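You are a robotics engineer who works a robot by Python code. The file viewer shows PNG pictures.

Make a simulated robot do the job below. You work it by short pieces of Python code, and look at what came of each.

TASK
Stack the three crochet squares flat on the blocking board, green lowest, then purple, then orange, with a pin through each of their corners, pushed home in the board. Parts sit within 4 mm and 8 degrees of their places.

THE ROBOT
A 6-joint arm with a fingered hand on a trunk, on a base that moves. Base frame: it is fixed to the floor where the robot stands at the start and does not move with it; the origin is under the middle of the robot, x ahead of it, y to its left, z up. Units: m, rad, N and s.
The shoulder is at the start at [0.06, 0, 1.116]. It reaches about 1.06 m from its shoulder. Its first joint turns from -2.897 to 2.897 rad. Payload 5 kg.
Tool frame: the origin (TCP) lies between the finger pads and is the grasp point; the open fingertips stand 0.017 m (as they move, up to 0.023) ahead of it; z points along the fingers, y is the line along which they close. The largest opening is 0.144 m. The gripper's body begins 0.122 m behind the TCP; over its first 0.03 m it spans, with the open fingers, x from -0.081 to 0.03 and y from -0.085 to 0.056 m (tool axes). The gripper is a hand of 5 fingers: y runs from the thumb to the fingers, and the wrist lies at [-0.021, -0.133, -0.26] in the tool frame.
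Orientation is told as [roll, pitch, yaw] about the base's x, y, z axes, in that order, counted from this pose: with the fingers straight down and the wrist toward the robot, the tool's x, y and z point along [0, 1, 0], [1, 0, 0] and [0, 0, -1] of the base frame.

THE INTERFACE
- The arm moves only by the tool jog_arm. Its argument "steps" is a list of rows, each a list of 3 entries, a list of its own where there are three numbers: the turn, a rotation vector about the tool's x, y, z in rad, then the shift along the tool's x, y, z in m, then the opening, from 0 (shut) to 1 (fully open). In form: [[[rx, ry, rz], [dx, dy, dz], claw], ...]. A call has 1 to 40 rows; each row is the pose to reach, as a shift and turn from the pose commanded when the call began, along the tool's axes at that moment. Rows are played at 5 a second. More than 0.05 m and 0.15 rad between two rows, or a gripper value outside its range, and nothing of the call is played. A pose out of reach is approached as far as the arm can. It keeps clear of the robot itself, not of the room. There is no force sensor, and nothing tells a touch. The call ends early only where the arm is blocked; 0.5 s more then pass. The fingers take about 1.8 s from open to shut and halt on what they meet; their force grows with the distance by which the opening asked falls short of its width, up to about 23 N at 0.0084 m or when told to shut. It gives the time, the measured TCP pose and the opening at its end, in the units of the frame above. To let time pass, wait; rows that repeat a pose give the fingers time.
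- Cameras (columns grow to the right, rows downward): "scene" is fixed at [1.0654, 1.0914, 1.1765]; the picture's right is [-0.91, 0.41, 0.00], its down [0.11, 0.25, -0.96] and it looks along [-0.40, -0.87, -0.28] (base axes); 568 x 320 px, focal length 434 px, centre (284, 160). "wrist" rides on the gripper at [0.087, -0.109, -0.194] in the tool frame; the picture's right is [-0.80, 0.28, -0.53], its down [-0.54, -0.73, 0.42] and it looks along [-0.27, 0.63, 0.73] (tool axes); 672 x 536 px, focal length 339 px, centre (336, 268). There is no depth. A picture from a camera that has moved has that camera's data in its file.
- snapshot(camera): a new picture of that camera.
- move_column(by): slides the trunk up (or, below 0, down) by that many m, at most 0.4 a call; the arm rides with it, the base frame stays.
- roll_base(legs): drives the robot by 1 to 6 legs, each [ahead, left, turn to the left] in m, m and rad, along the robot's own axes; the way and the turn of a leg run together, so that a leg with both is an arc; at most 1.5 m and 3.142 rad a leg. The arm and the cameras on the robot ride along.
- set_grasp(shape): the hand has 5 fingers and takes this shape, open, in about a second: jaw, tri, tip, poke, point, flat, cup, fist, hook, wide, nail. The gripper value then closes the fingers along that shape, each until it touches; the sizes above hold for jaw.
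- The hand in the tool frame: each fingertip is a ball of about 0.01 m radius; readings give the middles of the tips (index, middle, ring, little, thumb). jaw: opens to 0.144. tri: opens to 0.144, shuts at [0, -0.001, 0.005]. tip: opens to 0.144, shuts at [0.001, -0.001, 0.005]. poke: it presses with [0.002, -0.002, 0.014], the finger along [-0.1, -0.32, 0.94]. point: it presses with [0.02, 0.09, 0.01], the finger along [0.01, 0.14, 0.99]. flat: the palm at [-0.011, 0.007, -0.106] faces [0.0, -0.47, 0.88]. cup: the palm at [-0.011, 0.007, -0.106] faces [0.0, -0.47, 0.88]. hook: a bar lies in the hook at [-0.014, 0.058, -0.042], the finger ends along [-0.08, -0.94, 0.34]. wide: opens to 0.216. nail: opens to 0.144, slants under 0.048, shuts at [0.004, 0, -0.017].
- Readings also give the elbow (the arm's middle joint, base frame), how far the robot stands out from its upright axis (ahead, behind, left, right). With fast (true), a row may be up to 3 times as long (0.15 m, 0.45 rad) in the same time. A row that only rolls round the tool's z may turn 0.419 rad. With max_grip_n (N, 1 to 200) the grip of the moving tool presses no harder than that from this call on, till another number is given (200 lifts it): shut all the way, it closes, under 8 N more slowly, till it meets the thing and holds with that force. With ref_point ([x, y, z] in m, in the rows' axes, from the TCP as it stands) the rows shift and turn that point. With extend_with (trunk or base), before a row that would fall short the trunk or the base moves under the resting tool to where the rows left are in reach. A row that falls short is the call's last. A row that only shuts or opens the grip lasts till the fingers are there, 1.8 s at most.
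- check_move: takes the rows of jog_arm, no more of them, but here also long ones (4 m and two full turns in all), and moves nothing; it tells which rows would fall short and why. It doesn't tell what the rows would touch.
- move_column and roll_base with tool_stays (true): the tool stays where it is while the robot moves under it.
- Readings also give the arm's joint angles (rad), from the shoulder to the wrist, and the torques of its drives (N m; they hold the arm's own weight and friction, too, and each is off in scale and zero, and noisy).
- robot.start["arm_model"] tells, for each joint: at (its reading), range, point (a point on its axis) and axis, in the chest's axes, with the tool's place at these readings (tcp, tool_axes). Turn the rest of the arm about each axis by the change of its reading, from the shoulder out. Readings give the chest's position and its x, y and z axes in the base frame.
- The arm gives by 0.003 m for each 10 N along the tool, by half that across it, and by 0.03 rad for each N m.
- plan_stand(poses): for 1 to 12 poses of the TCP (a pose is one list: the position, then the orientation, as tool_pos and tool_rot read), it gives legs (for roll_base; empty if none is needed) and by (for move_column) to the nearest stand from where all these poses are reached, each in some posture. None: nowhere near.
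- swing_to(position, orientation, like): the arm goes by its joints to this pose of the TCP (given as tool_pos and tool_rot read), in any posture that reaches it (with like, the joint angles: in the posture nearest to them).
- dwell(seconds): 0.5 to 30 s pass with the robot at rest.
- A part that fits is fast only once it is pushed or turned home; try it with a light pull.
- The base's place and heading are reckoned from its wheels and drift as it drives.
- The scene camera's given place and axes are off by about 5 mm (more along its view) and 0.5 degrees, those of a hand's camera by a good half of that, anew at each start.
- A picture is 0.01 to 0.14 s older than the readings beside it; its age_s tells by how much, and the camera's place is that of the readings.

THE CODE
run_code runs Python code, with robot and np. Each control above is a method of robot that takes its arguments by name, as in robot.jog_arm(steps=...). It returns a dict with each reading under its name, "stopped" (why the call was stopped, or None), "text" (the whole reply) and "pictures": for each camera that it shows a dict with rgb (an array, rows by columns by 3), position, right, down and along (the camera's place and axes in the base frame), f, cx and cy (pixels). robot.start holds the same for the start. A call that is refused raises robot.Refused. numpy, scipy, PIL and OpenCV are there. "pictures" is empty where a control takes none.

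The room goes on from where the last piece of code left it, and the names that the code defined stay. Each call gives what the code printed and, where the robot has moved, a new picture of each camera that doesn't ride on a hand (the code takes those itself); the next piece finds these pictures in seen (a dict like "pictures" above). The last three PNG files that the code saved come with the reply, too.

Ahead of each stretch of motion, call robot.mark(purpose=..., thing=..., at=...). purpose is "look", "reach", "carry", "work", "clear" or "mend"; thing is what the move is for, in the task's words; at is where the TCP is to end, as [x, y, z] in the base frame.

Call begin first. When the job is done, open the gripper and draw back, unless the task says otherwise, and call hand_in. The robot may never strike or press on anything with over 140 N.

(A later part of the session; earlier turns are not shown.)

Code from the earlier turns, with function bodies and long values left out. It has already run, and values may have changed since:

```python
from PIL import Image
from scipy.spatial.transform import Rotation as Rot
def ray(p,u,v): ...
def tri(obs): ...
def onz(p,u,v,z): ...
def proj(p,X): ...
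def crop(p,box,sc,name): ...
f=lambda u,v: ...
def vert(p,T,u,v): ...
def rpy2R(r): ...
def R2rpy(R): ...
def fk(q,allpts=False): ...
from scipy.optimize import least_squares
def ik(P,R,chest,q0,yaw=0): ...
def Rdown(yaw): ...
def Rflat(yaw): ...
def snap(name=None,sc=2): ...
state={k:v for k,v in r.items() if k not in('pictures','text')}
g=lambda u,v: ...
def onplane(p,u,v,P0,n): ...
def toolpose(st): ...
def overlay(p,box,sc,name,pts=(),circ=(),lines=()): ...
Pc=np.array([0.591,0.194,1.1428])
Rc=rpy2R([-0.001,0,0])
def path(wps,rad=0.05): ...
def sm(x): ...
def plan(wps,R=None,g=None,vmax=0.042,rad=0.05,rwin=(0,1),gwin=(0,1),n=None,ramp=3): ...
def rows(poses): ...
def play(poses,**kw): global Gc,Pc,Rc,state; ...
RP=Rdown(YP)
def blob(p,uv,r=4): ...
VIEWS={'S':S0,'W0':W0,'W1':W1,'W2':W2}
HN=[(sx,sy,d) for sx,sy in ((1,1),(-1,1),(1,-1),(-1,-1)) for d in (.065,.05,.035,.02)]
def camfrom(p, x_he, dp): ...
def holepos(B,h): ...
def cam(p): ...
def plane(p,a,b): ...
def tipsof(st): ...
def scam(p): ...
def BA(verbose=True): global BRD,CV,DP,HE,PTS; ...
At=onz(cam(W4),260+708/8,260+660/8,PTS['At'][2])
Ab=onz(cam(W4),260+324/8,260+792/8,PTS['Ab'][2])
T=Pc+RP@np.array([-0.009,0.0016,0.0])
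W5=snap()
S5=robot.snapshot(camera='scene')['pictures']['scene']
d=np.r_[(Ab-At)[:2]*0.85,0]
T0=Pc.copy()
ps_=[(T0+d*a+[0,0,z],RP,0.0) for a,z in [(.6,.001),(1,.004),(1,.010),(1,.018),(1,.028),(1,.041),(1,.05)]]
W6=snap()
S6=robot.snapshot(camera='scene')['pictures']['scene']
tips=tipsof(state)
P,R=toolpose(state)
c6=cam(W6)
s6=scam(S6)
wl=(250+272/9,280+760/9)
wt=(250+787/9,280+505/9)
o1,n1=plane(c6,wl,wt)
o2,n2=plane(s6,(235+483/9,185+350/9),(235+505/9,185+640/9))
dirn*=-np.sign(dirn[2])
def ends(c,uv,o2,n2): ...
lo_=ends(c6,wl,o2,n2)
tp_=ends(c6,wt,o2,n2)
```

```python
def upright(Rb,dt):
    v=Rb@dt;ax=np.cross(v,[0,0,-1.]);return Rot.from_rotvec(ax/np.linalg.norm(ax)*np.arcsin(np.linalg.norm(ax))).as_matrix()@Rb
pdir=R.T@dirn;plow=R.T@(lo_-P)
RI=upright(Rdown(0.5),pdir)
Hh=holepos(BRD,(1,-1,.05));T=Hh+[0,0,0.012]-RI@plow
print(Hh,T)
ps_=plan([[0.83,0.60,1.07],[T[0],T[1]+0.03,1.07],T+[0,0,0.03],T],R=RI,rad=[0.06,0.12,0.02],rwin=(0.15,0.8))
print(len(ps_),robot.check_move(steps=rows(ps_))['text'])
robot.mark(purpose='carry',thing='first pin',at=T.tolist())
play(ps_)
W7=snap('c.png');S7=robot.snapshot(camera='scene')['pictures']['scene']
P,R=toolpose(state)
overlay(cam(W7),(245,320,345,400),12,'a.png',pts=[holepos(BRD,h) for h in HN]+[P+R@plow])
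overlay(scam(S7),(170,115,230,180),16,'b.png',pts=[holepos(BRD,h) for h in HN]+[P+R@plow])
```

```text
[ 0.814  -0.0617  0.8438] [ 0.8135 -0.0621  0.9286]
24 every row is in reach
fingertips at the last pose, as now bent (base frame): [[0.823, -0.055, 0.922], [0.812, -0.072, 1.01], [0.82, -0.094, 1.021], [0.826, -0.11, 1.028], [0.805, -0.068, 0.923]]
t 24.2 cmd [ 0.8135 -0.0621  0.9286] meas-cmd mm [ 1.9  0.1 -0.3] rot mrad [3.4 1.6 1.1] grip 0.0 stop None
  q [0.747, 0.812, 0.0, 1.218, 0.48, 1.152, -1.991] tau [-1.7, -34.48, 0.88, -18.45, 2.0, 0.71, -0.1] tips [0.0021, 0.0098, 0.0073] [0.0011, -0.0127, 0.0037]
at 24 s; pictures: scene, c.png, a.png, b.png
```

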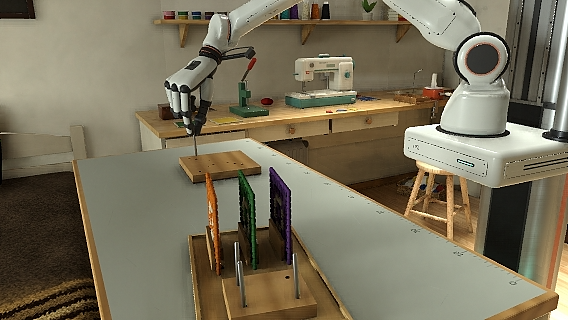

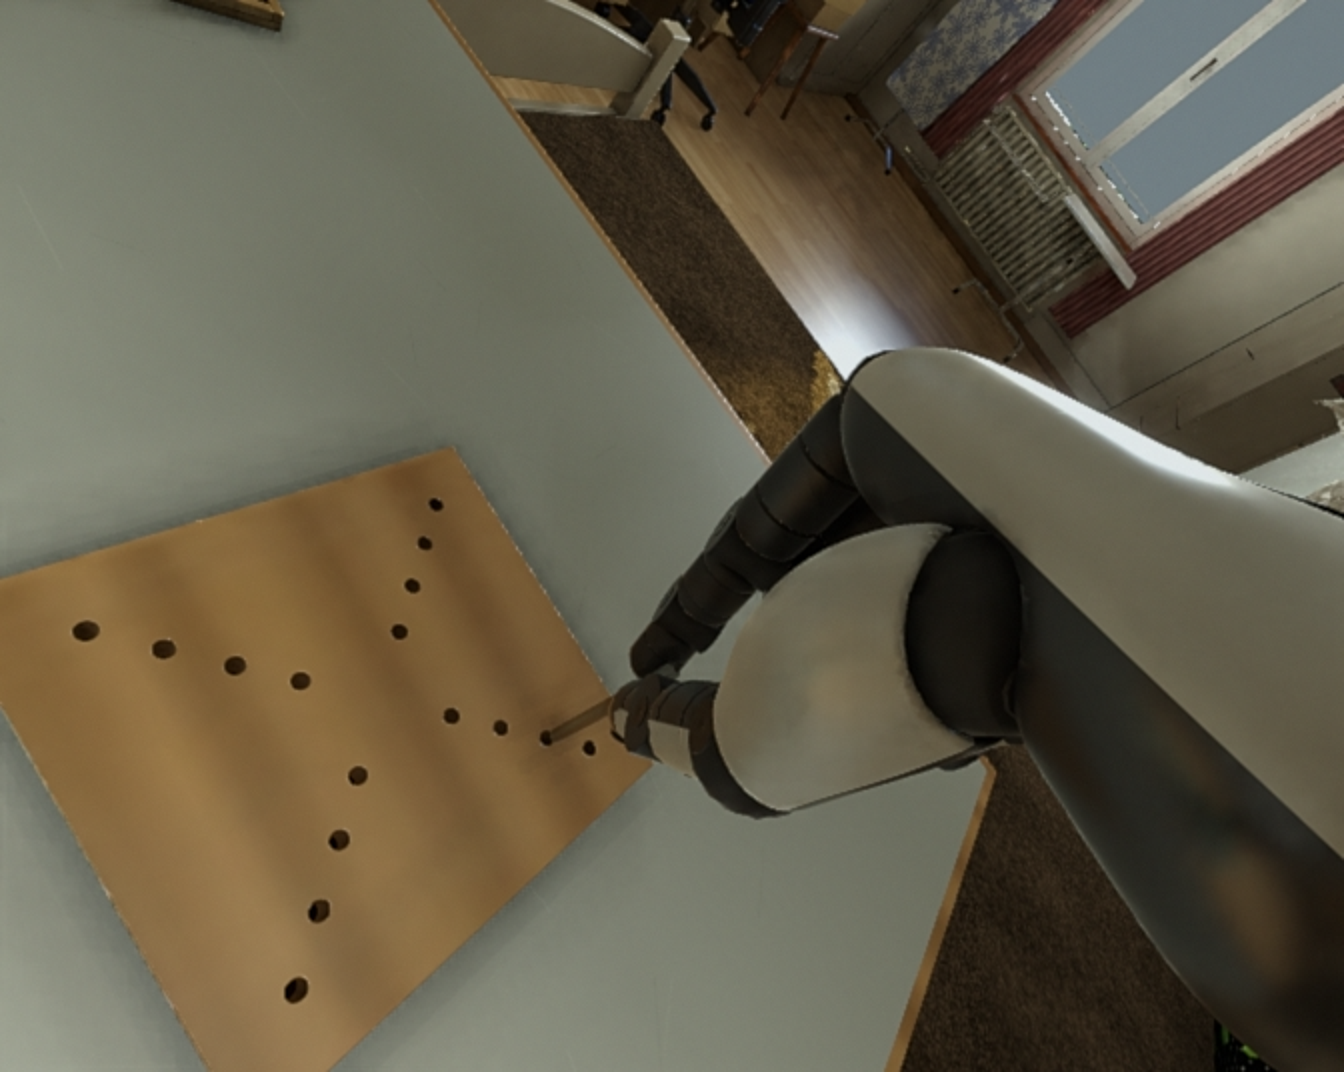

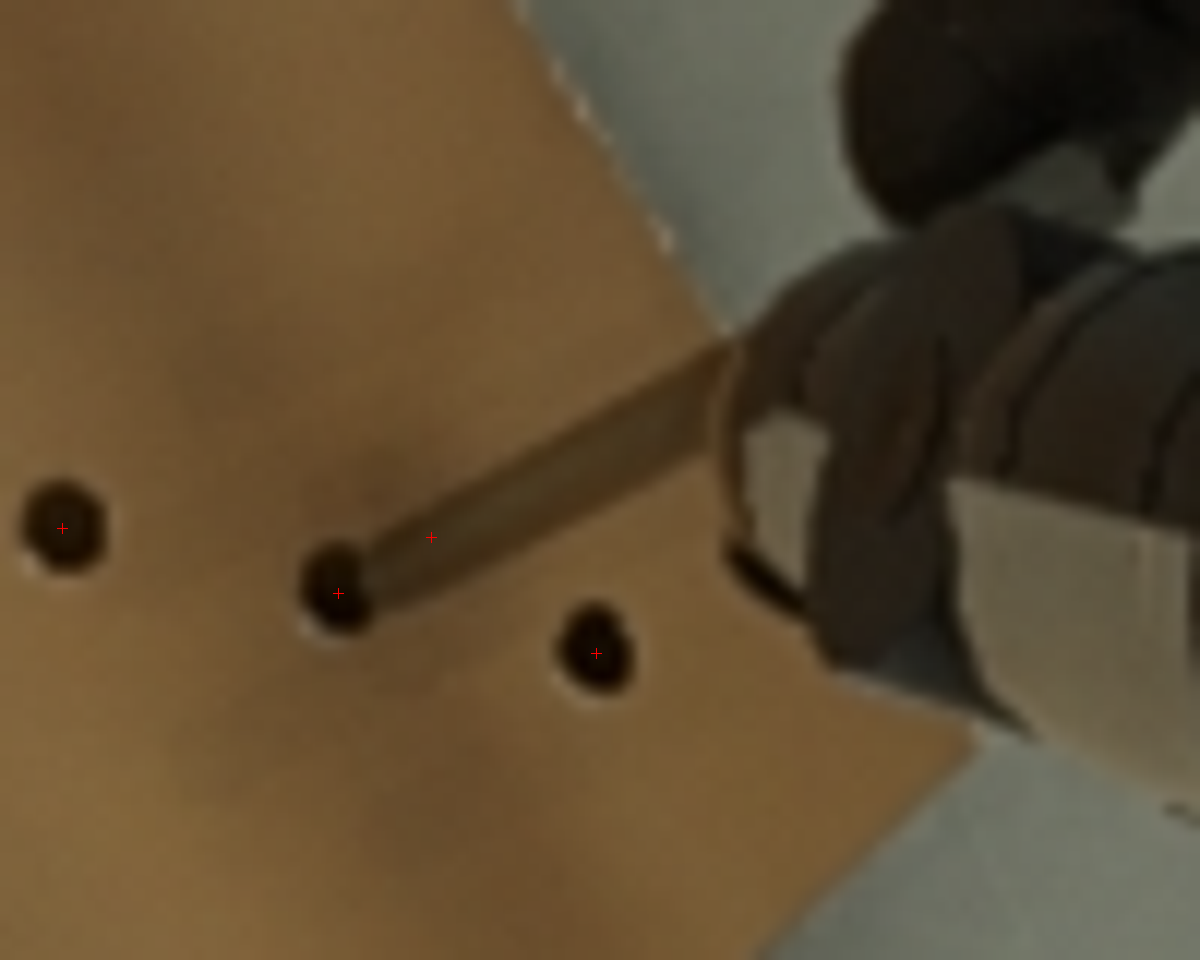

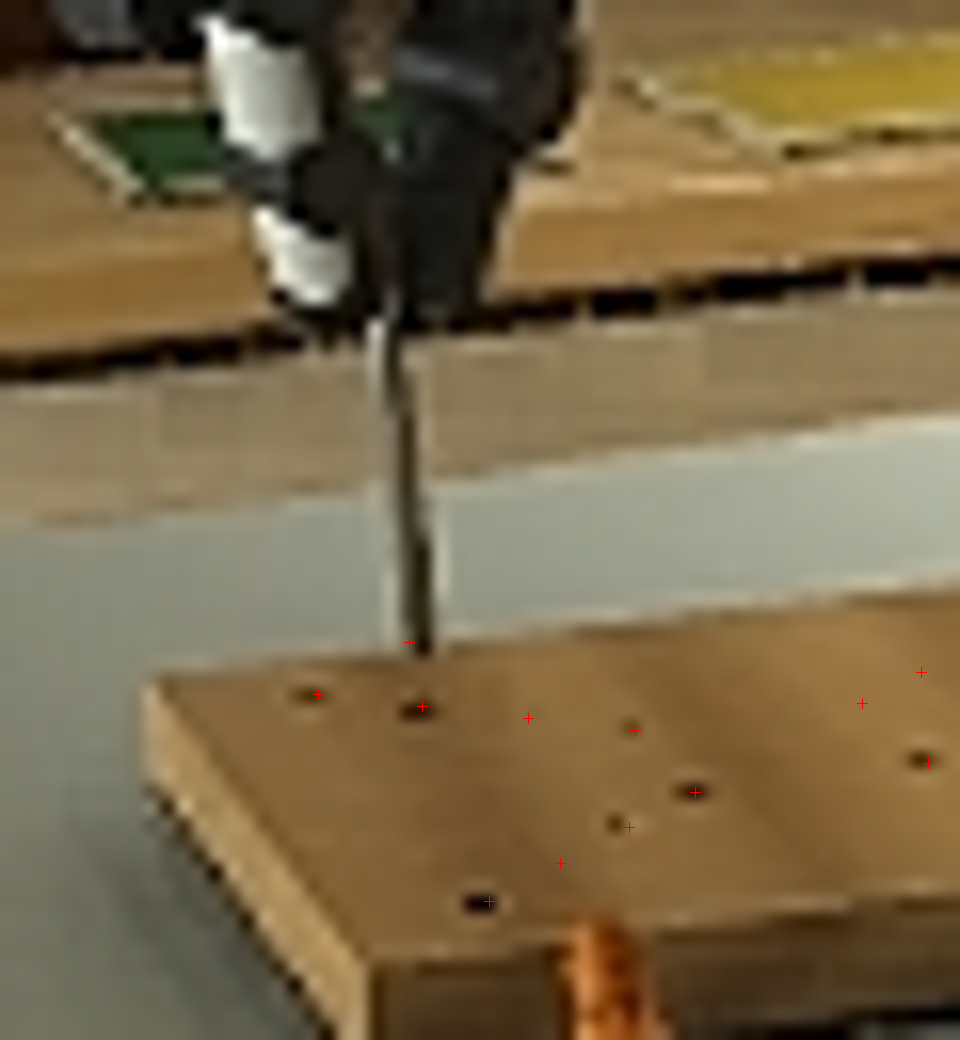

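```python
def addholes(name,p,r=6):
    VIEWS[name]=p;c=cam(p);n=0
    for h in HN:
        uv=proj(c,holepos(BRD,h))
        if not(12<uv[0]<660 and 12<uv[1]<524): continue
        yield h,uv
def holecentre(p,c,X,rad=0.0036):
    # fit the outline of a hole: the strongest dark-to-bright step along rays in the board's plane
    from scipy.ndimage import map_coordinates
    im=p['rgb'].astype(float)[:,:,0];X=np.array(X)
    for it in range(2):
        pts=[]
        for a in np.linspace(0,2*np.pi,24,endpoint=False):
            e=np.array([np.cos(a),np.sin(a),0]);rr=np.linspace(0.0018,0.0056,20)
            uv=np.array([proj(c,X+e*r_) for r_ in rr]);v=map_coordinates(im,[uv[:,1]-.5,uv[:,0]-.5],order=3)
            mid=(v[:4].mean()+v[-4:].mean())/2;k=np.argmax(v>mid)
            if k>0 and v[-4:].mean()-v[:4].mean()>15: pts.append((X+e*(rr[k-1]+(rr[k]-rr[k-1])*(mid-v[k-1])/(v[k]-v[k-1])))[:2])
        if len(pts)<14: return None,None
        pts=np.array(pts);s=least_squares(lambda x:np.linalg.norm(pts-x[:2],axis=1)-x[2],np.r_[X[:2],rad],loss='soft_l1',f_scale=0.0002)
        X=np.r_[s.x[:2],X[2]]
    return X,s.x[2]
def boardfit(p,skip=(),show=False):
    c=cam(p);ob=[]
    for h in HN:
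        if h in skip: continue
        X=holepos(BRD,h);uv=proj(c,X)
        if not(12<uv[0]<660 and 12<uv[1]<524): continue
        Y,r_=holecentre(p,c,X)
        if Y is not None and 0.0028<r_<0.0043 and np.linalg.norm(Y-X)<0.004: ob.append((h,proj(c,Y),r_))
    s=least_squares(lambda B:np.r_[np.ravel([proj(c,holepos(B,h))-uv for h,uv,_ in ob])/0.2,(B-BRD)/[.005,.005,.002,.02]],BRD,x_scale=1e-3,loss='soft_l1')
    print('boardfit n',len(ob),'r',np.mean([o[2] for o in ob]).round(5),'rms px',(0.2*np.sqrt(np.mean(s.fun[:-4]**2))).round(2),s.x)
    return s.x,ob
B7,ob7=boardfit(W7,skip=[(1,-1,.05)])
c7=cam(W7);s7=scam(S7)
wl=(245+402/12,320+568/12);wt=(245+1078/12,320+192/12)
o2,n2=plane(s7,(170+388/16+.35,115+335/16),(170+418/16+.35,115+650/16))
lo_=onplane(c7,*wl,o2,n2);tp_=onplane(c7,*wt,o2,n2)
print('low',lo_,R.T@(lo_-P),'top',tp_,R.T@(tp_-P),np.linalg.norm(lo_-tp_),'hole',holepos(B7,(1,-1,.05)))
for z in (0.848,0.85,0.852,0.854): 
    X=onz(c7,*wl,z);print(X,R.T@(X-P))
for zt in (-0.008,-0.006,-0.004): print(R.T@(onplane(c7,*wt,P+R[:,2]*zt,R[:,2])-P))
```

```text
boardfit n 15 r 0.00316 rms px 0.07 [ 0.7649 -0.0112  0.8435 -0.0109]
low [ 0.8131 -0.062   0.8545] [ 0.0044 -0.0053  0.0735] top [ 0.816  -0.0602  0.9341] [ 0.001   0.0016 -0.0058] 0.07964358643763153 hole [ 0.8144 -0.0618  0.8435]
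[ 0.8168 -0.0627  0.848 ] [ 0.0023 -0.0027  0.0802]
[ 0.8157 -0.0625  0.85  ] [ 0.003  -0.0035  0.0782]
[ 0.8146 -0.0622  0.852 ] [ 0.0036 -0.0043  0.0761]
[ 0.8134 -0.062   0.854 ] [ 0.0043 -0.0051  0.074 ]
[ 0.002   0.0003 -0.008 ]
[ 0.0011  0.0015 -0.006 ]
[ 0.0002  0.0027 -0.004 ]
at 24 s; pictures: none, as the robot has not moved
```

```python
BRD=B7.copy()
def aim(lo_,tp_,target,h):
    # new command that stands the pin upright with its lower end h over the target
    d=(lo_-tp_)/np.linalg.norm(lo_-tp_);ax=np.cross(d,[0,0,-1.]);D=Rot.from_rotvec(ax).as_matrix()
    return target+[0,0,h]+D@(Pc-lo_),D@Rc
Hh=holepos(B7,(1,-1,.05))
T,RI=aim(np.array([0.8132,-0.062,0.8543]),np.array([0.8155,-0.0602,0.9345]),Hh,0.003)
robot.mark(purpose='carry',thing='first pin',at=T.tolist())
play(plan([T],R=RI,n=3,ramp=1))
W8=snap();S8=robot.snapshot(camera='scene')['pictures']['scene']
B8,_=boardfit(W8,skip=[(1,-1,.05)])
Hh=holepos(B8,(1,-1,.05))
overlay(cam(W8),(260,325,345,385),14,'a.png',pts=[Hh,Hh+[0,0,0.003]],lines=[[Hh,Hh+[0,0,0.083]]])
overlay(scam(S8),(180,120,215,170),20,'b.png',pts=[Hh,Hh+[0,0,0.003],Hh+[0,0,0.06]])
```

```text
t 25.4 cmd [ 0.8126 -0.0635  0.9207] meas-cmd mm [-0.1  0.3 -0.1] rot mrad [1.8 0.6 1.4] grip 0.0 stop None
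  q [0.764, 0.824, 0.0, 1.232, 0.531, 1.154, -2.044] tau [-1.69, -33.63, 1.03, -18.61, 2.09, 1.09, -0.06] tips [0.0022, 0.01, 0.0055] [0.0011, -0.0127, 0.0037]
boardfit n 15 r 0.00317 rms px 0.08 [ 0.7636 -0.0112  0.8428 -0.0118]
at 25 s; pictures: scene, a.png, b.png
```

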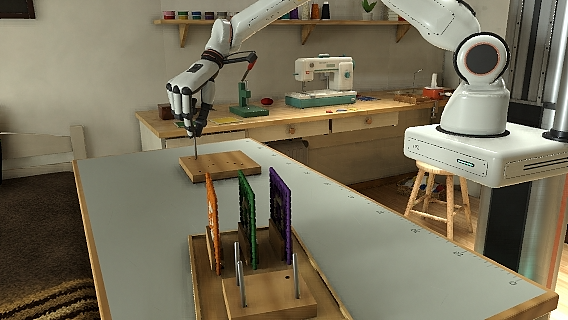

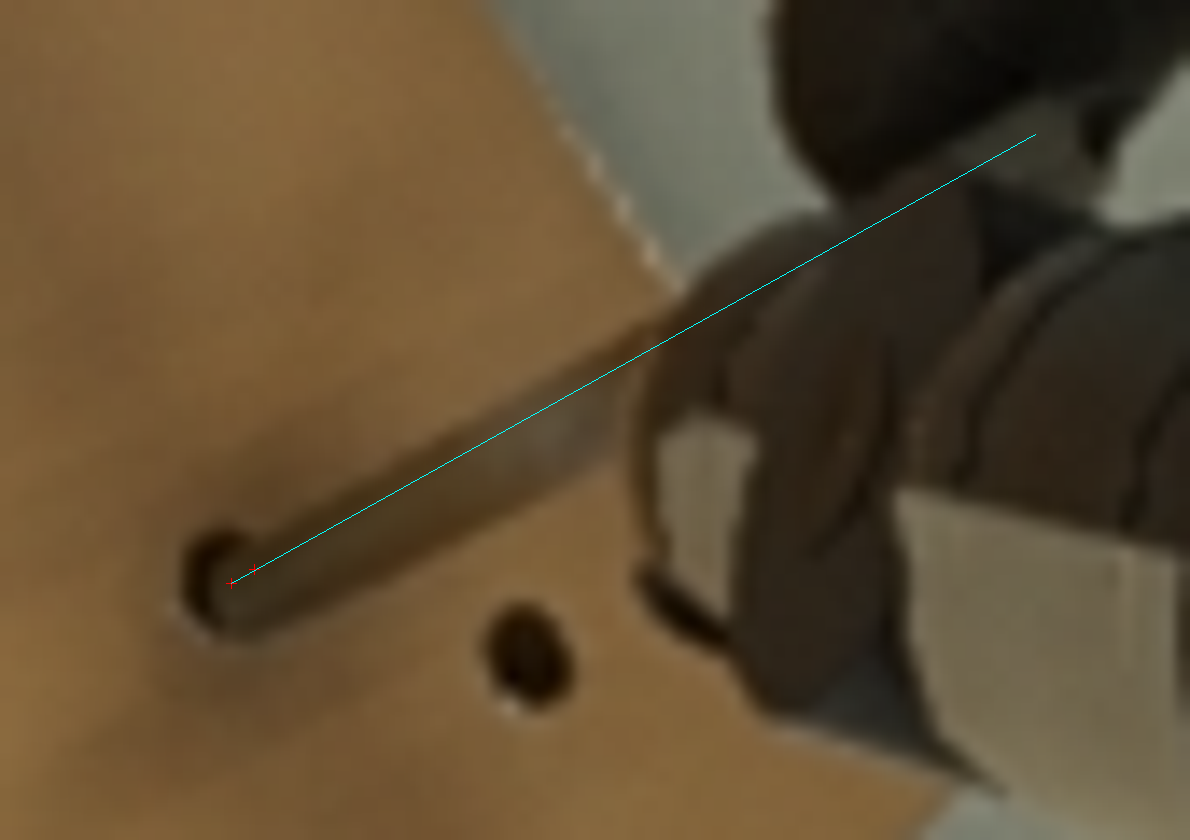

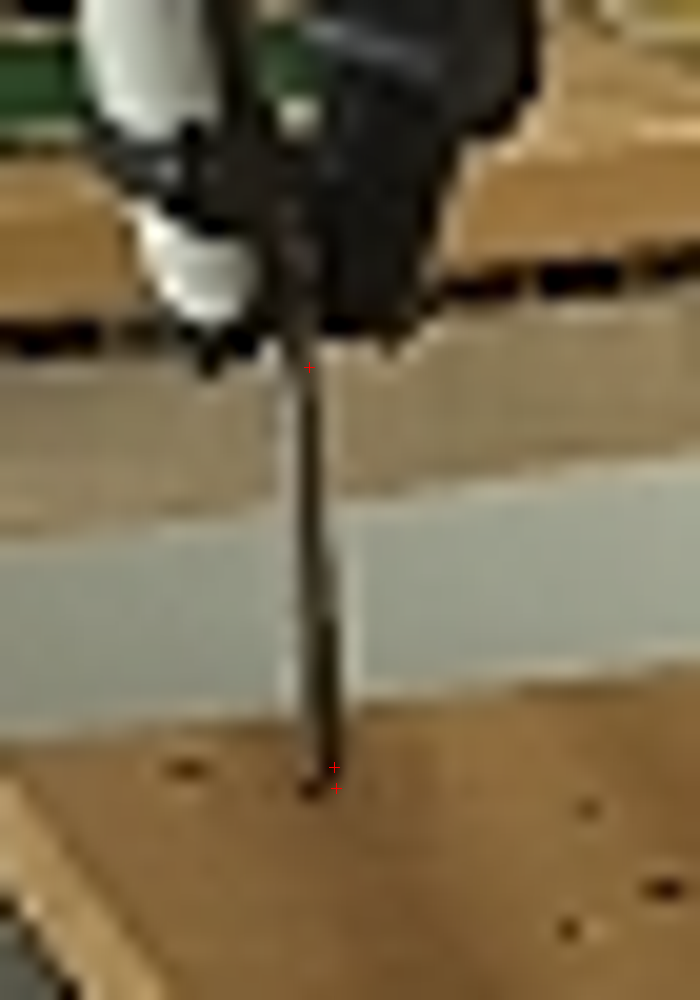

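```python
e=onz(cam(W8),260+258/14,325+590/14,Hh[2]+0.003)-Hh;print(e)
T=Pc-np.array([e[0]*0.5,e[1],0])
robot.mark(purpose='work',thing='first pin',at=(T-[0,0,0.009]).tolist())
play([(T,Rc,0),(T-[0,0,0.001],Rc,0),(T-[0,0,0.0035],Rc,0),(T-[0,0,0.006],Rc,0),(T-[0,0,0.009],Rc,0)])
def lookpin(h,skip,sbox=None):
    global W,S,Hh,Bn
    W=snap();S=robot.snapshot(camera='scene')['pictures']['scene']
    Bn,_=boardfit(W,skip=skip);Hh=holepos(Bn,h)
    overlay(cam(W),(260,325,345,385),14,'a.png',pts=[Hh,Hh+[0,0,0.003]],lines=[[Hh,Hh+[0,0,0.083]]])
    u,v=proj(scam(S),holepos(BRD,h)).astype(int)
    overlay(scam(S),(u-17,v-40,u+18,v+10),20,'b.png',pts=[holepos(BRD,h),holepos(BRD,h)+[0,0,0.06]])
lookpin((1,-1,.05),[(1,-1,.05)])
```

```text
[-0.0005 -0.0011  0.003 ]
t 26.8 cmd [ 0.8128 -0.0624  0.9117] meas-cmd mm [ 0.3 -0.4 -0.4] rot mrad [1.8 0.6 1.4] grip 0.0 stop None
  q [0.763, 0.834, 0.0, 1.239, 0.545, 1.138, -2.053] tau [-1.26, -33.64, 0.53, -19.03, 2.01, 1.02, -0.07] tips [0.0022, 0.01, 0.0055] [0.0011, -0.0127, 0.0037]
boardfit n 15 r 0.00319 rms px 0.15 [ 0.7644 -0.0109  0.8432 -0.0128]
at 27 s; pictures: scene, a.png, b.png
```

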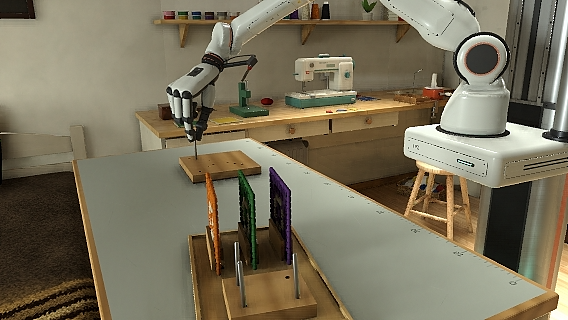

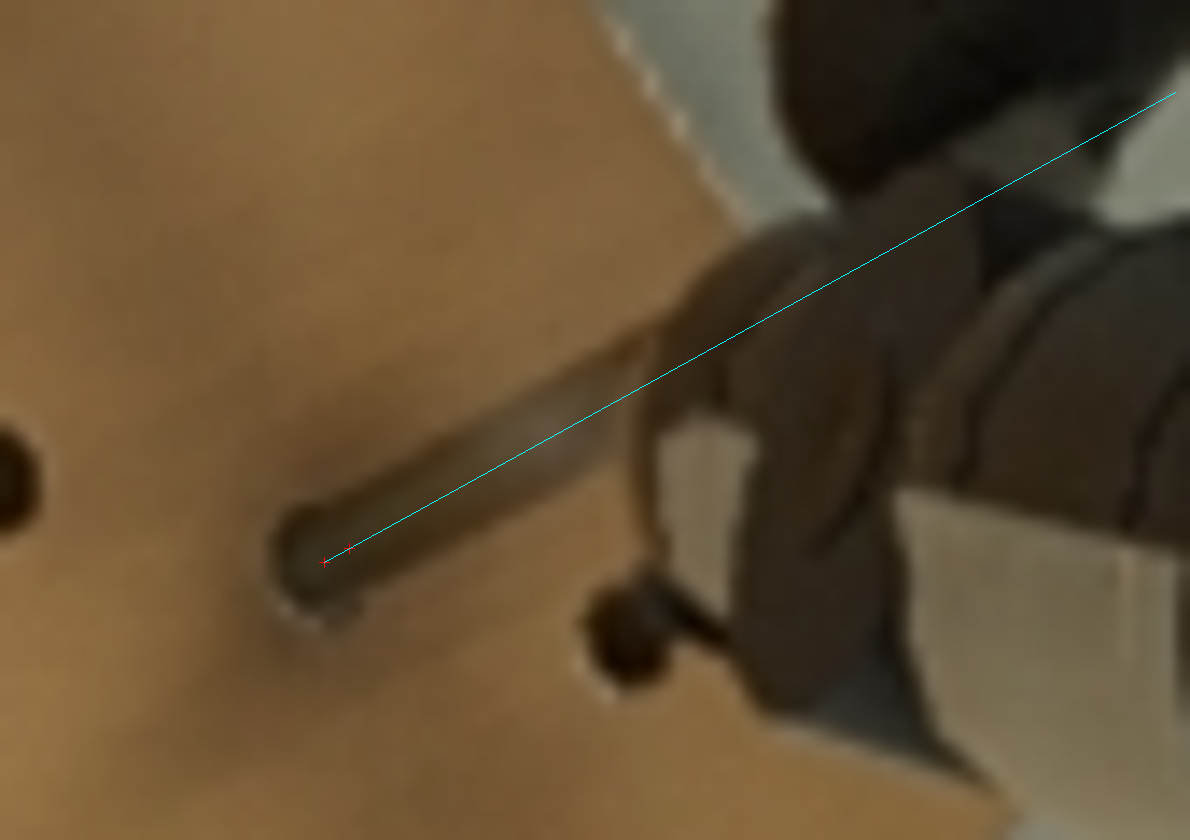

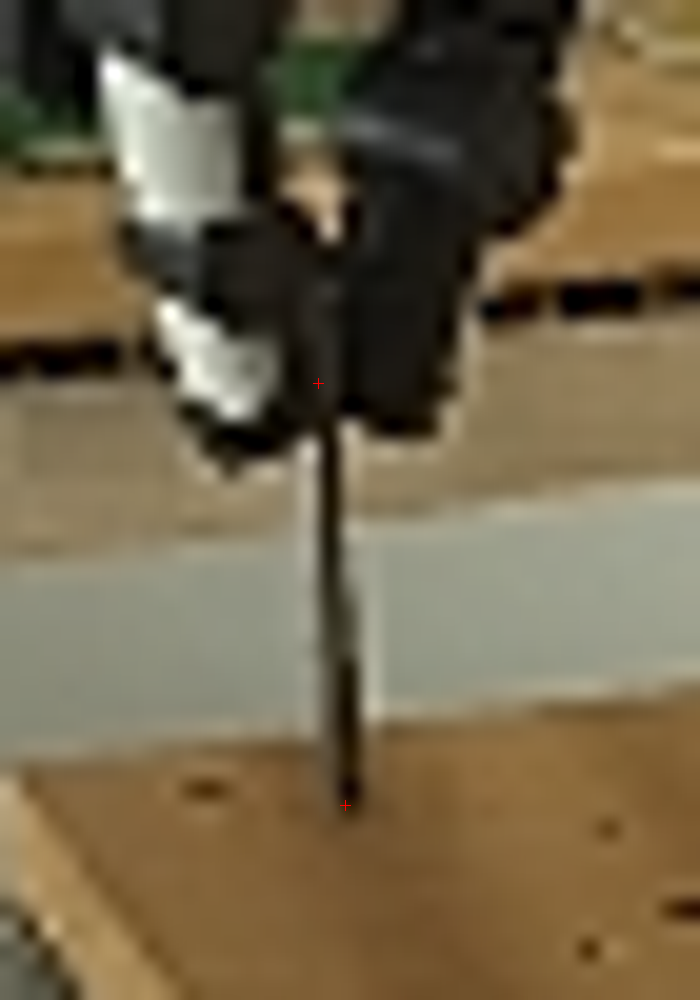

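```python
T=Pc.copy()
robot.mark(purpose='work',thing='first pin',at=(T-[0,0,0.015]).tolist())
play([(T-[0,0,z],Rc,0) for z in (0.003,0.006,0.009,0.012,0.015)])
lookpin((1,-1,.05),[(1,-1,.05),(1,-1,.065)])
```

```text
t 28.2 cmd [ 0.8128 -0.0624  0.8967] meas-cmd mm [ 1.2 -0.3  3.9] rot mrad [-0.1  1.9 -0.7] grip 0.0 stop None
  q [0.761, 0.85, 0.0, 1.241, 0.559, 1.122, -2.065] tau [-1.45, -30.44, 0.62, -15.63, 1.38, 0.5, -0.25] tips [0.0022, 0.01, 0.0055] [0.0011, -0.0127, 0.0037]
boardfit n 14 r 0.0032 rms px 0.05 [ 0.7644 -0.0119  0.8443 -0.0143]
at 28 s; pictures: scene, a.png, b.png
```

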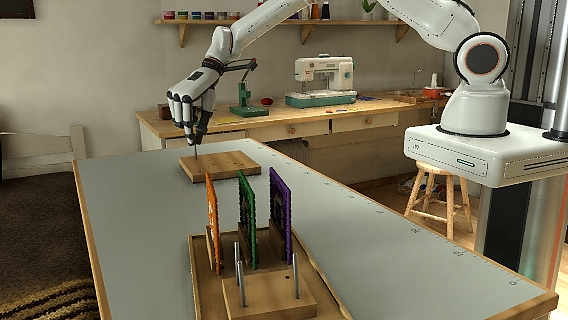

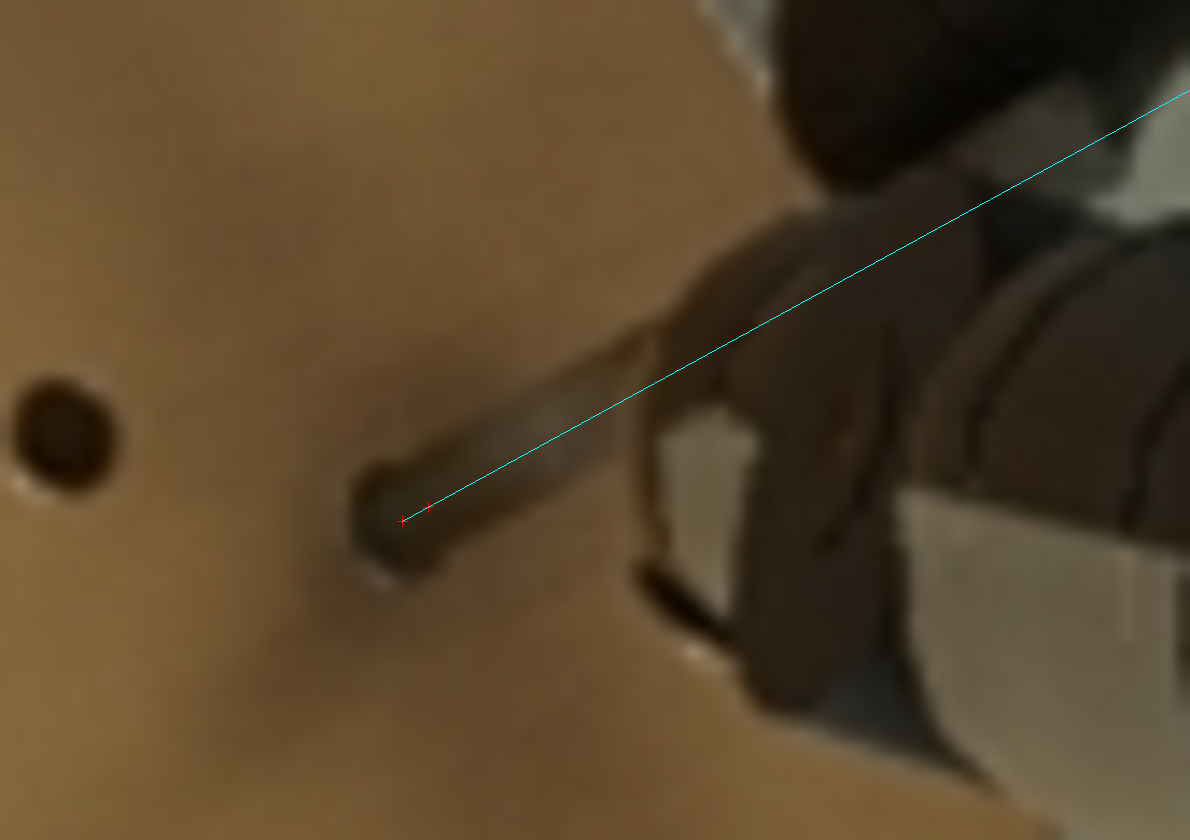

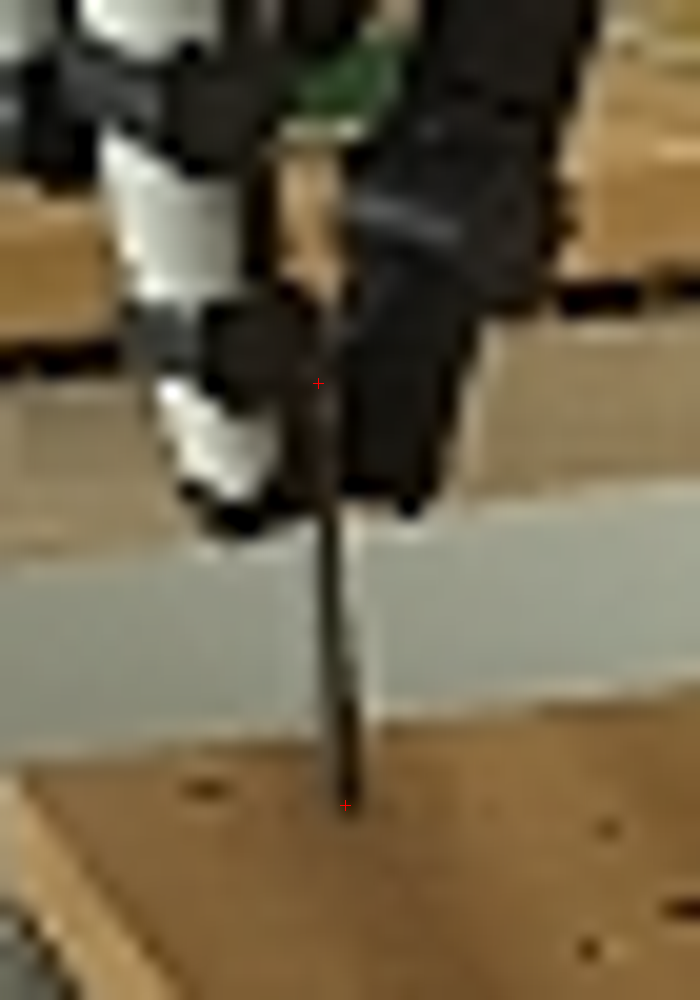

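```python
c=cam(W);print(c['position'])
ims=[]
for h in [(-1,-1,.065),(-1,-1,.05),(-1,-1,.035),(-1,1,.035)]:
    X=holepos(Bn,h);u,v=proj(c,X).astype(int)
    circ=lambda z:[X+[0.0032*np.cos(a),0.0032*np.sin(a),-z] for a in np.linspace(0,6.283,40)]
    q=dict(c);q['rgb']=np.clip(c['rgb'].astype(float)*1.8,0,255).astype(np.uint8)
    overlay(q,(u-12,v-12,u+12,v+12),20,'t.png',lines=[circ(0),circ(0.016),circ(0.02)]);a=np.array(Image.open('t.png'))
    overlay(q,(u-12,v-12,u+12,v+12),20,'t.png');ims.append(np.vstack([a,np.array(Image.open('t.png'))]))
Image.fromarray(np.hstack(ims)).resize((1440,720)).save('a.png')
import os;os.remove('t.png')
```

```text
[ 0.6598 -0.0389  1.0818]
at 28 s; pictures: a.png
```

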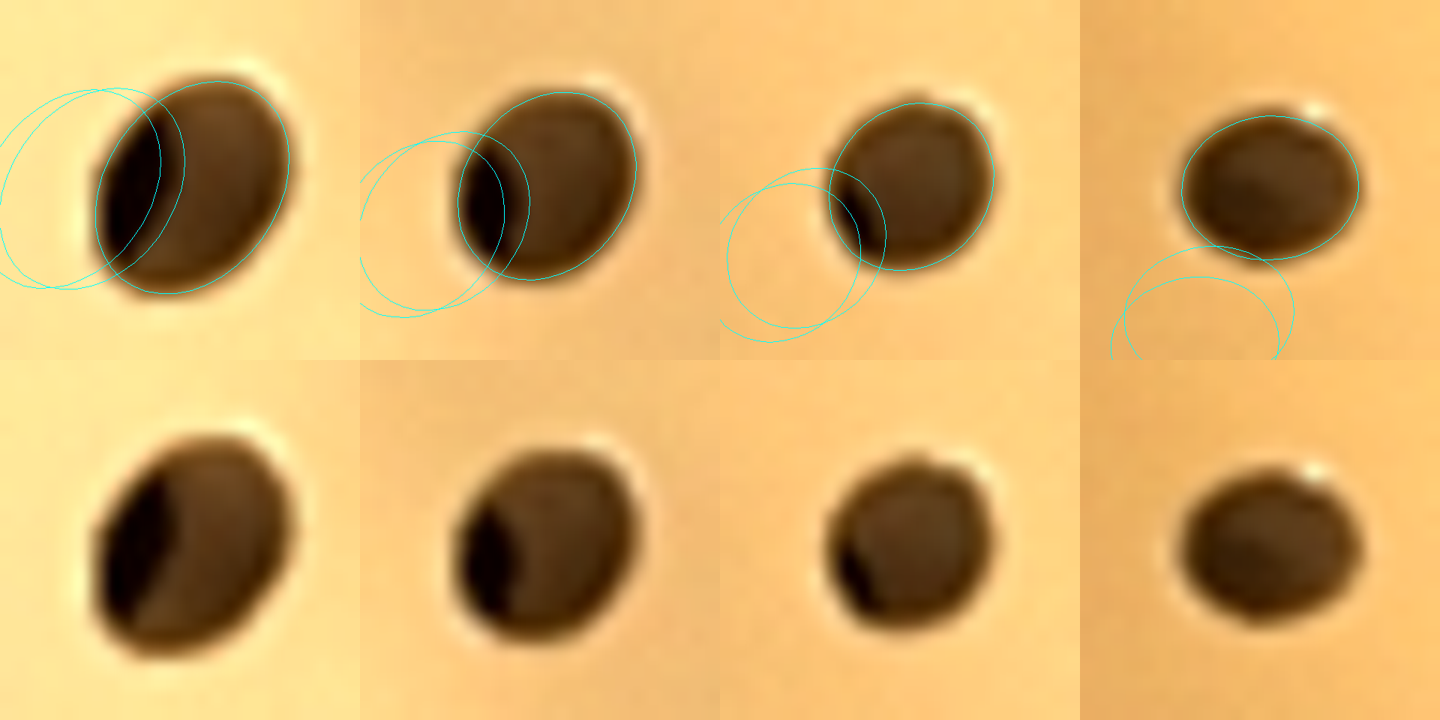

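```python
Wprev=W
T=Pc.copy()
robot.mark(purpose='work',thing='first pin',at=(T+[0,0,0.008]).tolist())
play([(T+[0,0,z],Rc,0) for z in (0.003,0.0055,0.008)],max_grip_n=1.5)
lookpin((1,-1,.05),[(1,-1,.05),(1,-1,.065)])
def bright(p,box,sc,gam=0.5):
    im=(255*(p['rgb']/255.)**gam).astype(np.uint8);return np.array(Image.fromarray(im).crop(box).resize(((box[2]-box[0])*sc,(box[3]-box[1])*sc),Image.BICUBIC))
Image.fromarray(np.hstack([bright(p,(310,315,350,355),12) for p in (W8,Wprev,W)])).save('c.png')
```

```text
t 29.3 cmd [ 0.8128 -0.0624  0.9047] meas-cmd mm [ 1.4 -0.   0.1] rot mrad [ 2.3 -0.2  2.4] grip 0.0 stop None
  q [0.761, 0.843, 0.0, 1.237, 0.55, 1.131, -2.058] tau [-2.48, -35.24, 0.96, -18.09, 2.04, 1.11, -0.03] tips [0.002, 0.0114, 0.0069] [0.0001, -0.0117, 0.0053]
boardfit n 14 r 0.00319 rms px 0.09 [ 0.7649 -0.0118  0.8444 -0.0119]
at 29 s; pictures: scene, a.png, b.png, c.png
```

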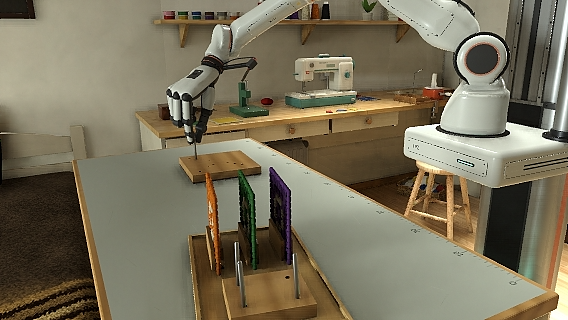

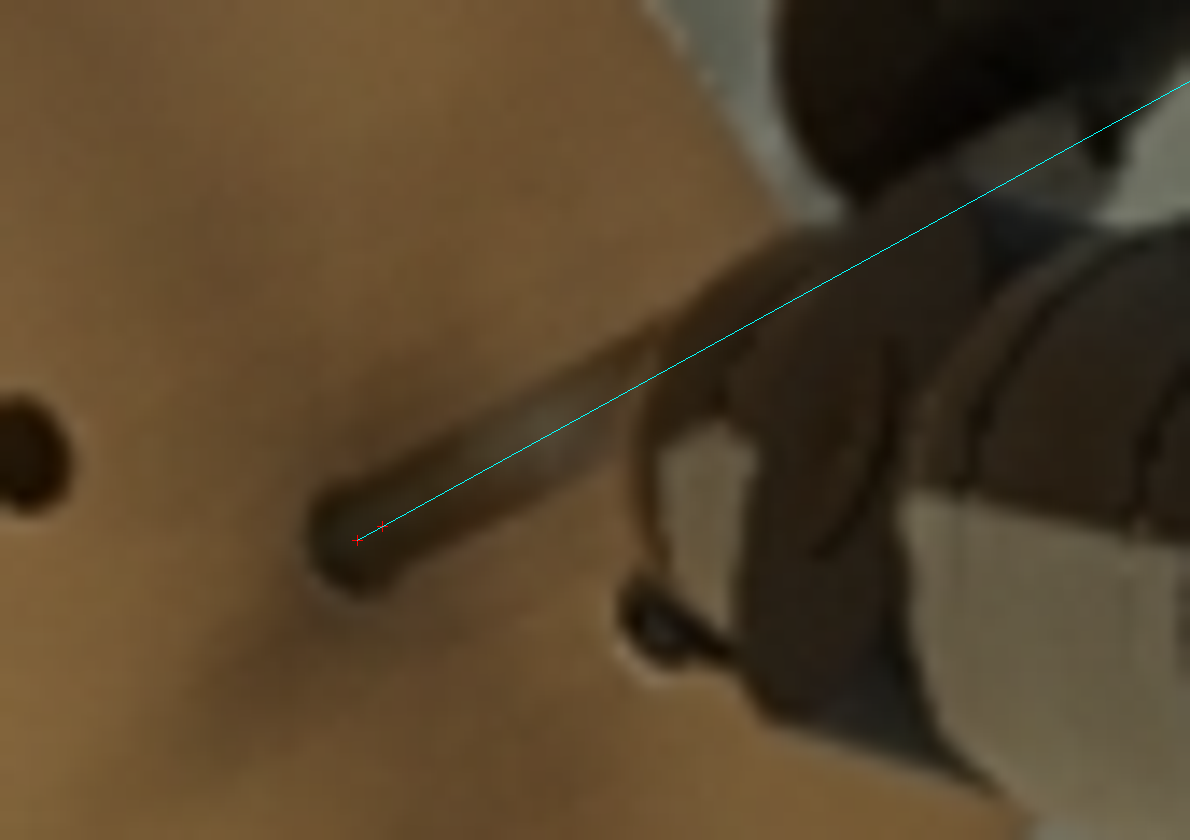

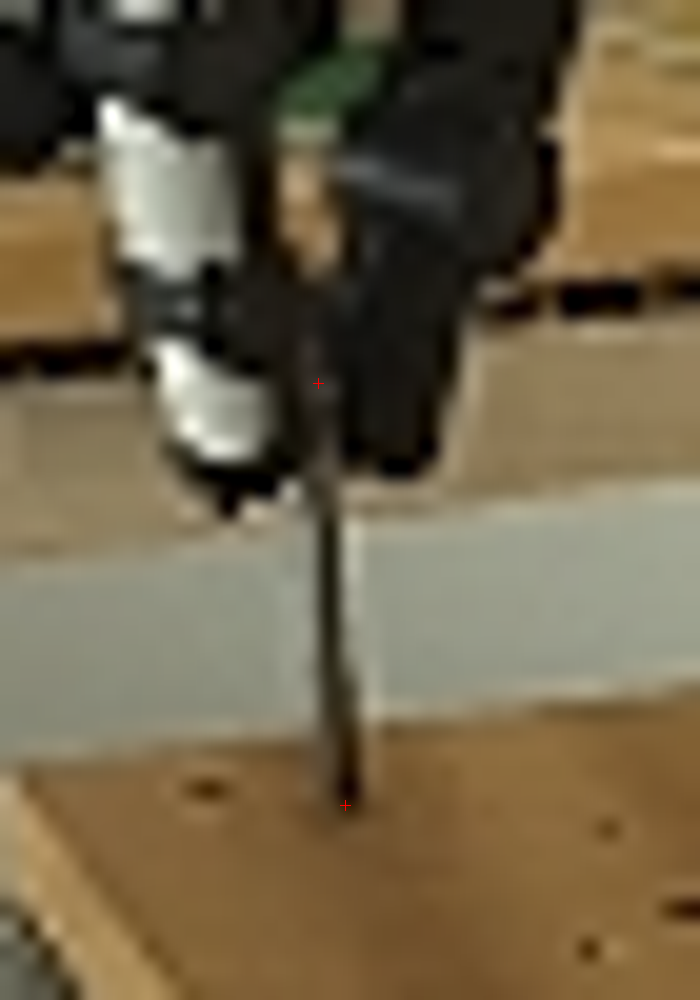

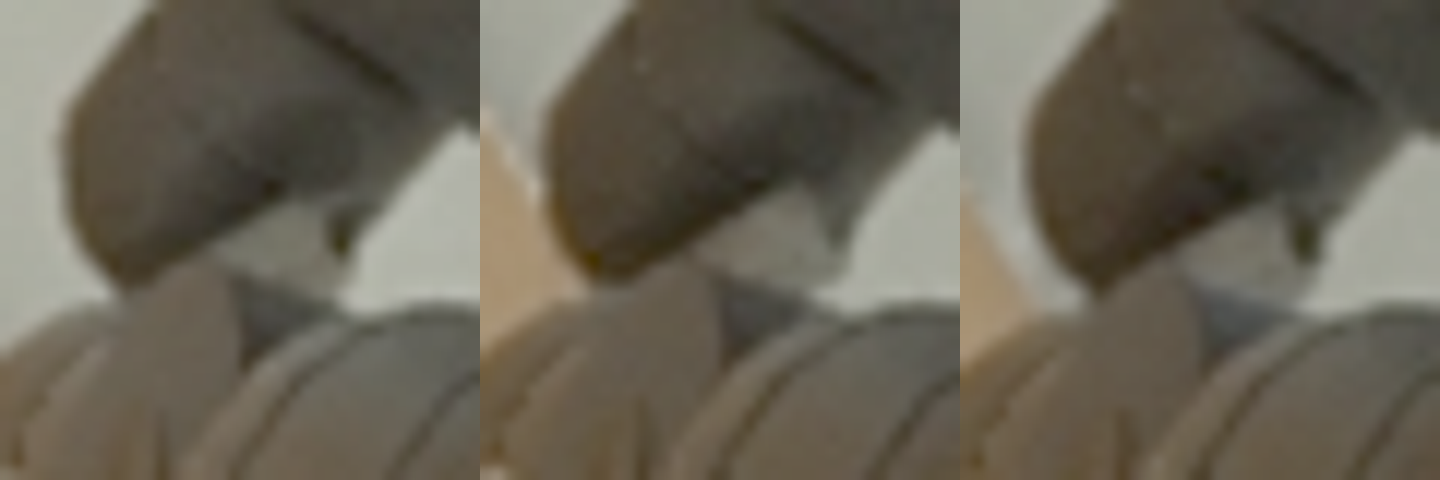

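```python
Wpull=W
T=Pc.copy()
robot.mark(purpose='work',thing='first pin',at=[T[0],T[1],0.892])
play([(np.r_[T[:2],z],Rc,0) for z in (0.901,0.898,0.895,0.892)],max_grip_n=10)
lookpin((1,-1,.05),[(1,-1,.05),(1,-1,.065)])
Image.fromarray(np.hstack([bright(p,(310,315,350,355),12) for p in (Wprev,Wpull,W)])).save('c.png')
for p in (W7,W8,Wprev,Wpull,W):
    B_,_=boardfit(p,skip=[(1,-1,.05),(1,-1,.065)]);print(np.array(p['state']['tool_pos'])-holepos(B_,(1,-1,.05)))
```

```text
t 30.6 cmd [ 0.8128 -0.0624  0.892 ] meas-cmd mm [-0.2  2.   0.8] rot mrad [3.4 3.8 0.7] grip 0.0 stop None
  q [0.761, 0.853, 0.0, 1.25, 0.567, 1.117, -2.072] tau [0.06, -33.69, 0.73, -19.87, 2.04, -0.47, -0.42] tips [0.0016, 0.0061, 0.0053] [0.0022, -0.0083, 0.0041]
boardfit n 14 r 0.00319 rms px 0.08 [ 0.7637 -0.0113  0.8432 -0.0125]
boardfit n 14 r 0.00316 rms px 0.06 [ 0.7649 -0.0112  0.8435 -0.011 ]
[ 0.001  -0.0002  0.0848]
boardfit n 14 r 0.00317 rms px 0.07 [ 0.7635 -0.0112  0.8428 -0.0118]
[-0.0005 -0.0014  0.0778]
boardfit n 14 r 0.0032 rms px 0.05 [ 0.7644 -0.0119  0.8443 -0.0143]
[ 0.0003 -0.0001  0.0563]
boardfit n 14 r 0.00319 rms px 0.09 [ 0.7649 -0.0118  0.8444 -0.0119]
[-0.0001  0.      0.0604]
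boardfit n 14 r 0.00319 rms px 0.08 [ 0.7637 -0.0113  0.8432 -0.0125]
[-0.0005  0.0015  0.0496]
at 31 s; pictures: scene, a.png, b.png, c.png
```

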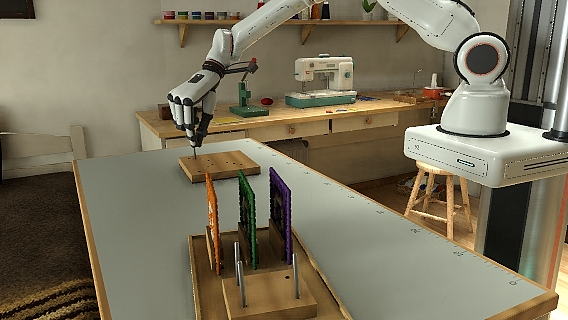

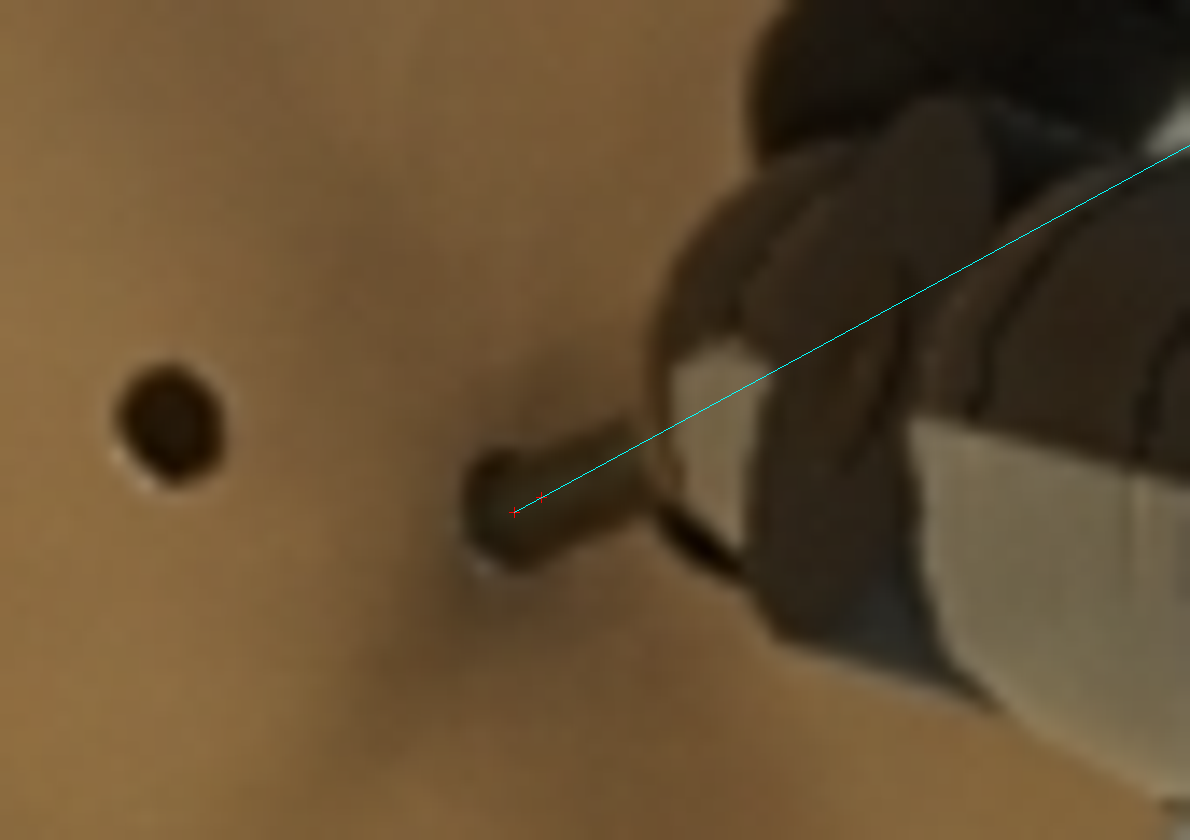

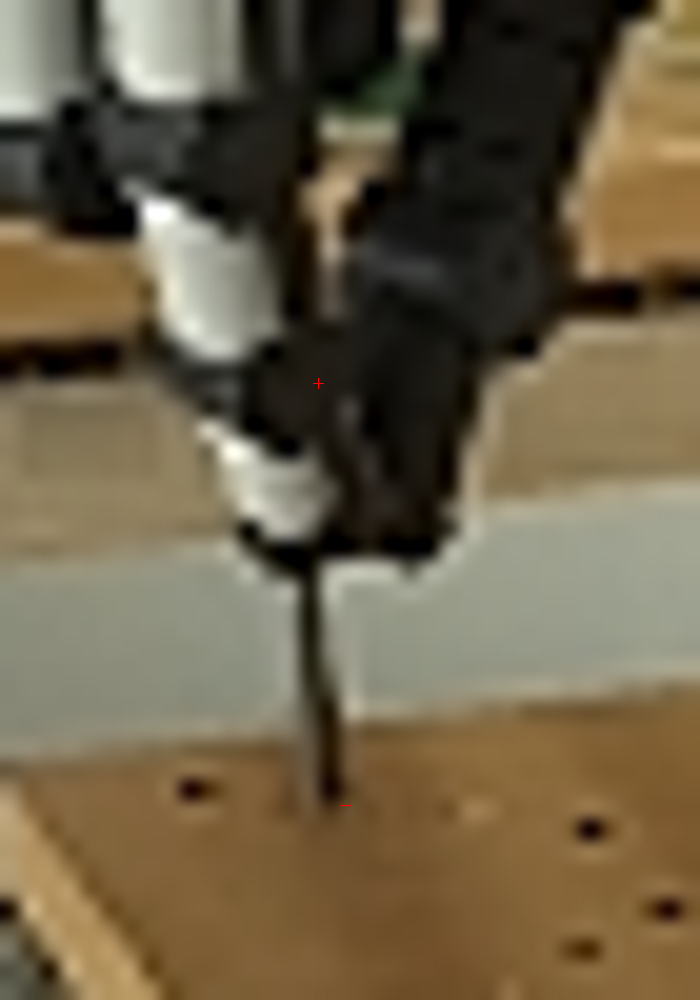

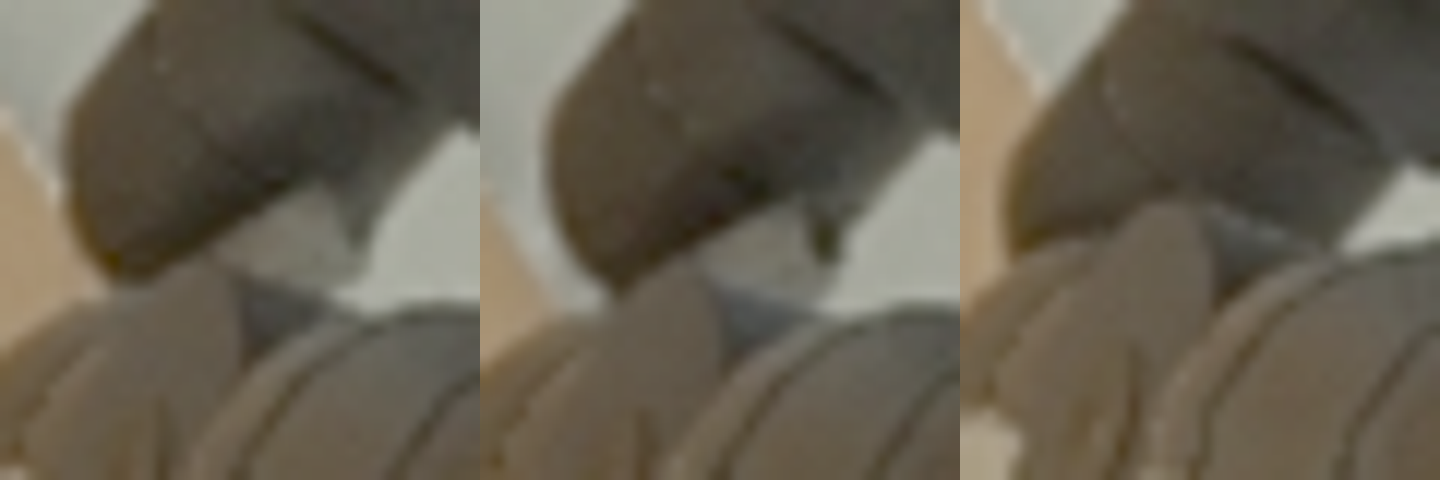

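```python
T=Pc.copy()
robot.mark(purpose='mend',thing='first pin',at=[T[0],T[1],0.93])
play([(T,Rc,0.12)]+[(np.r_[T[:2],z],Rc,0.14) for z in (0.9,0.915,0.93)],max_grip_n=5)
lookpin((1,-1,.05),[(1,-1,.05)])
Image.fromarray(bright(W,(260,305,350,385),13,0.7)).save('c.png')
```

```text
t 32.6 cmd [ 0.8128 -0.0624  0.93  ] meas-cmd mm [1.8 0.3 0.9] rot mrad [-0.1  1.9  0.3] grip 0.022 stop None
  q [0.761, 0.808, 0.0, 1.23, 0.518, 1.164, -2.03] tau [-1.65, -33.74, 0.65, -19.12, 2.06, 1.03, -0.18] tips [0.0004, 0.0204, 0.0054] [0.0002, -0.0209, 0.0042]
boardfit n 14 r 0.00317 rms px 0.06 [ 0.7663 -0.0126  0.8427 -0.0168]
at 33 s; pictures: scene, a.png, b.png, c.png
```

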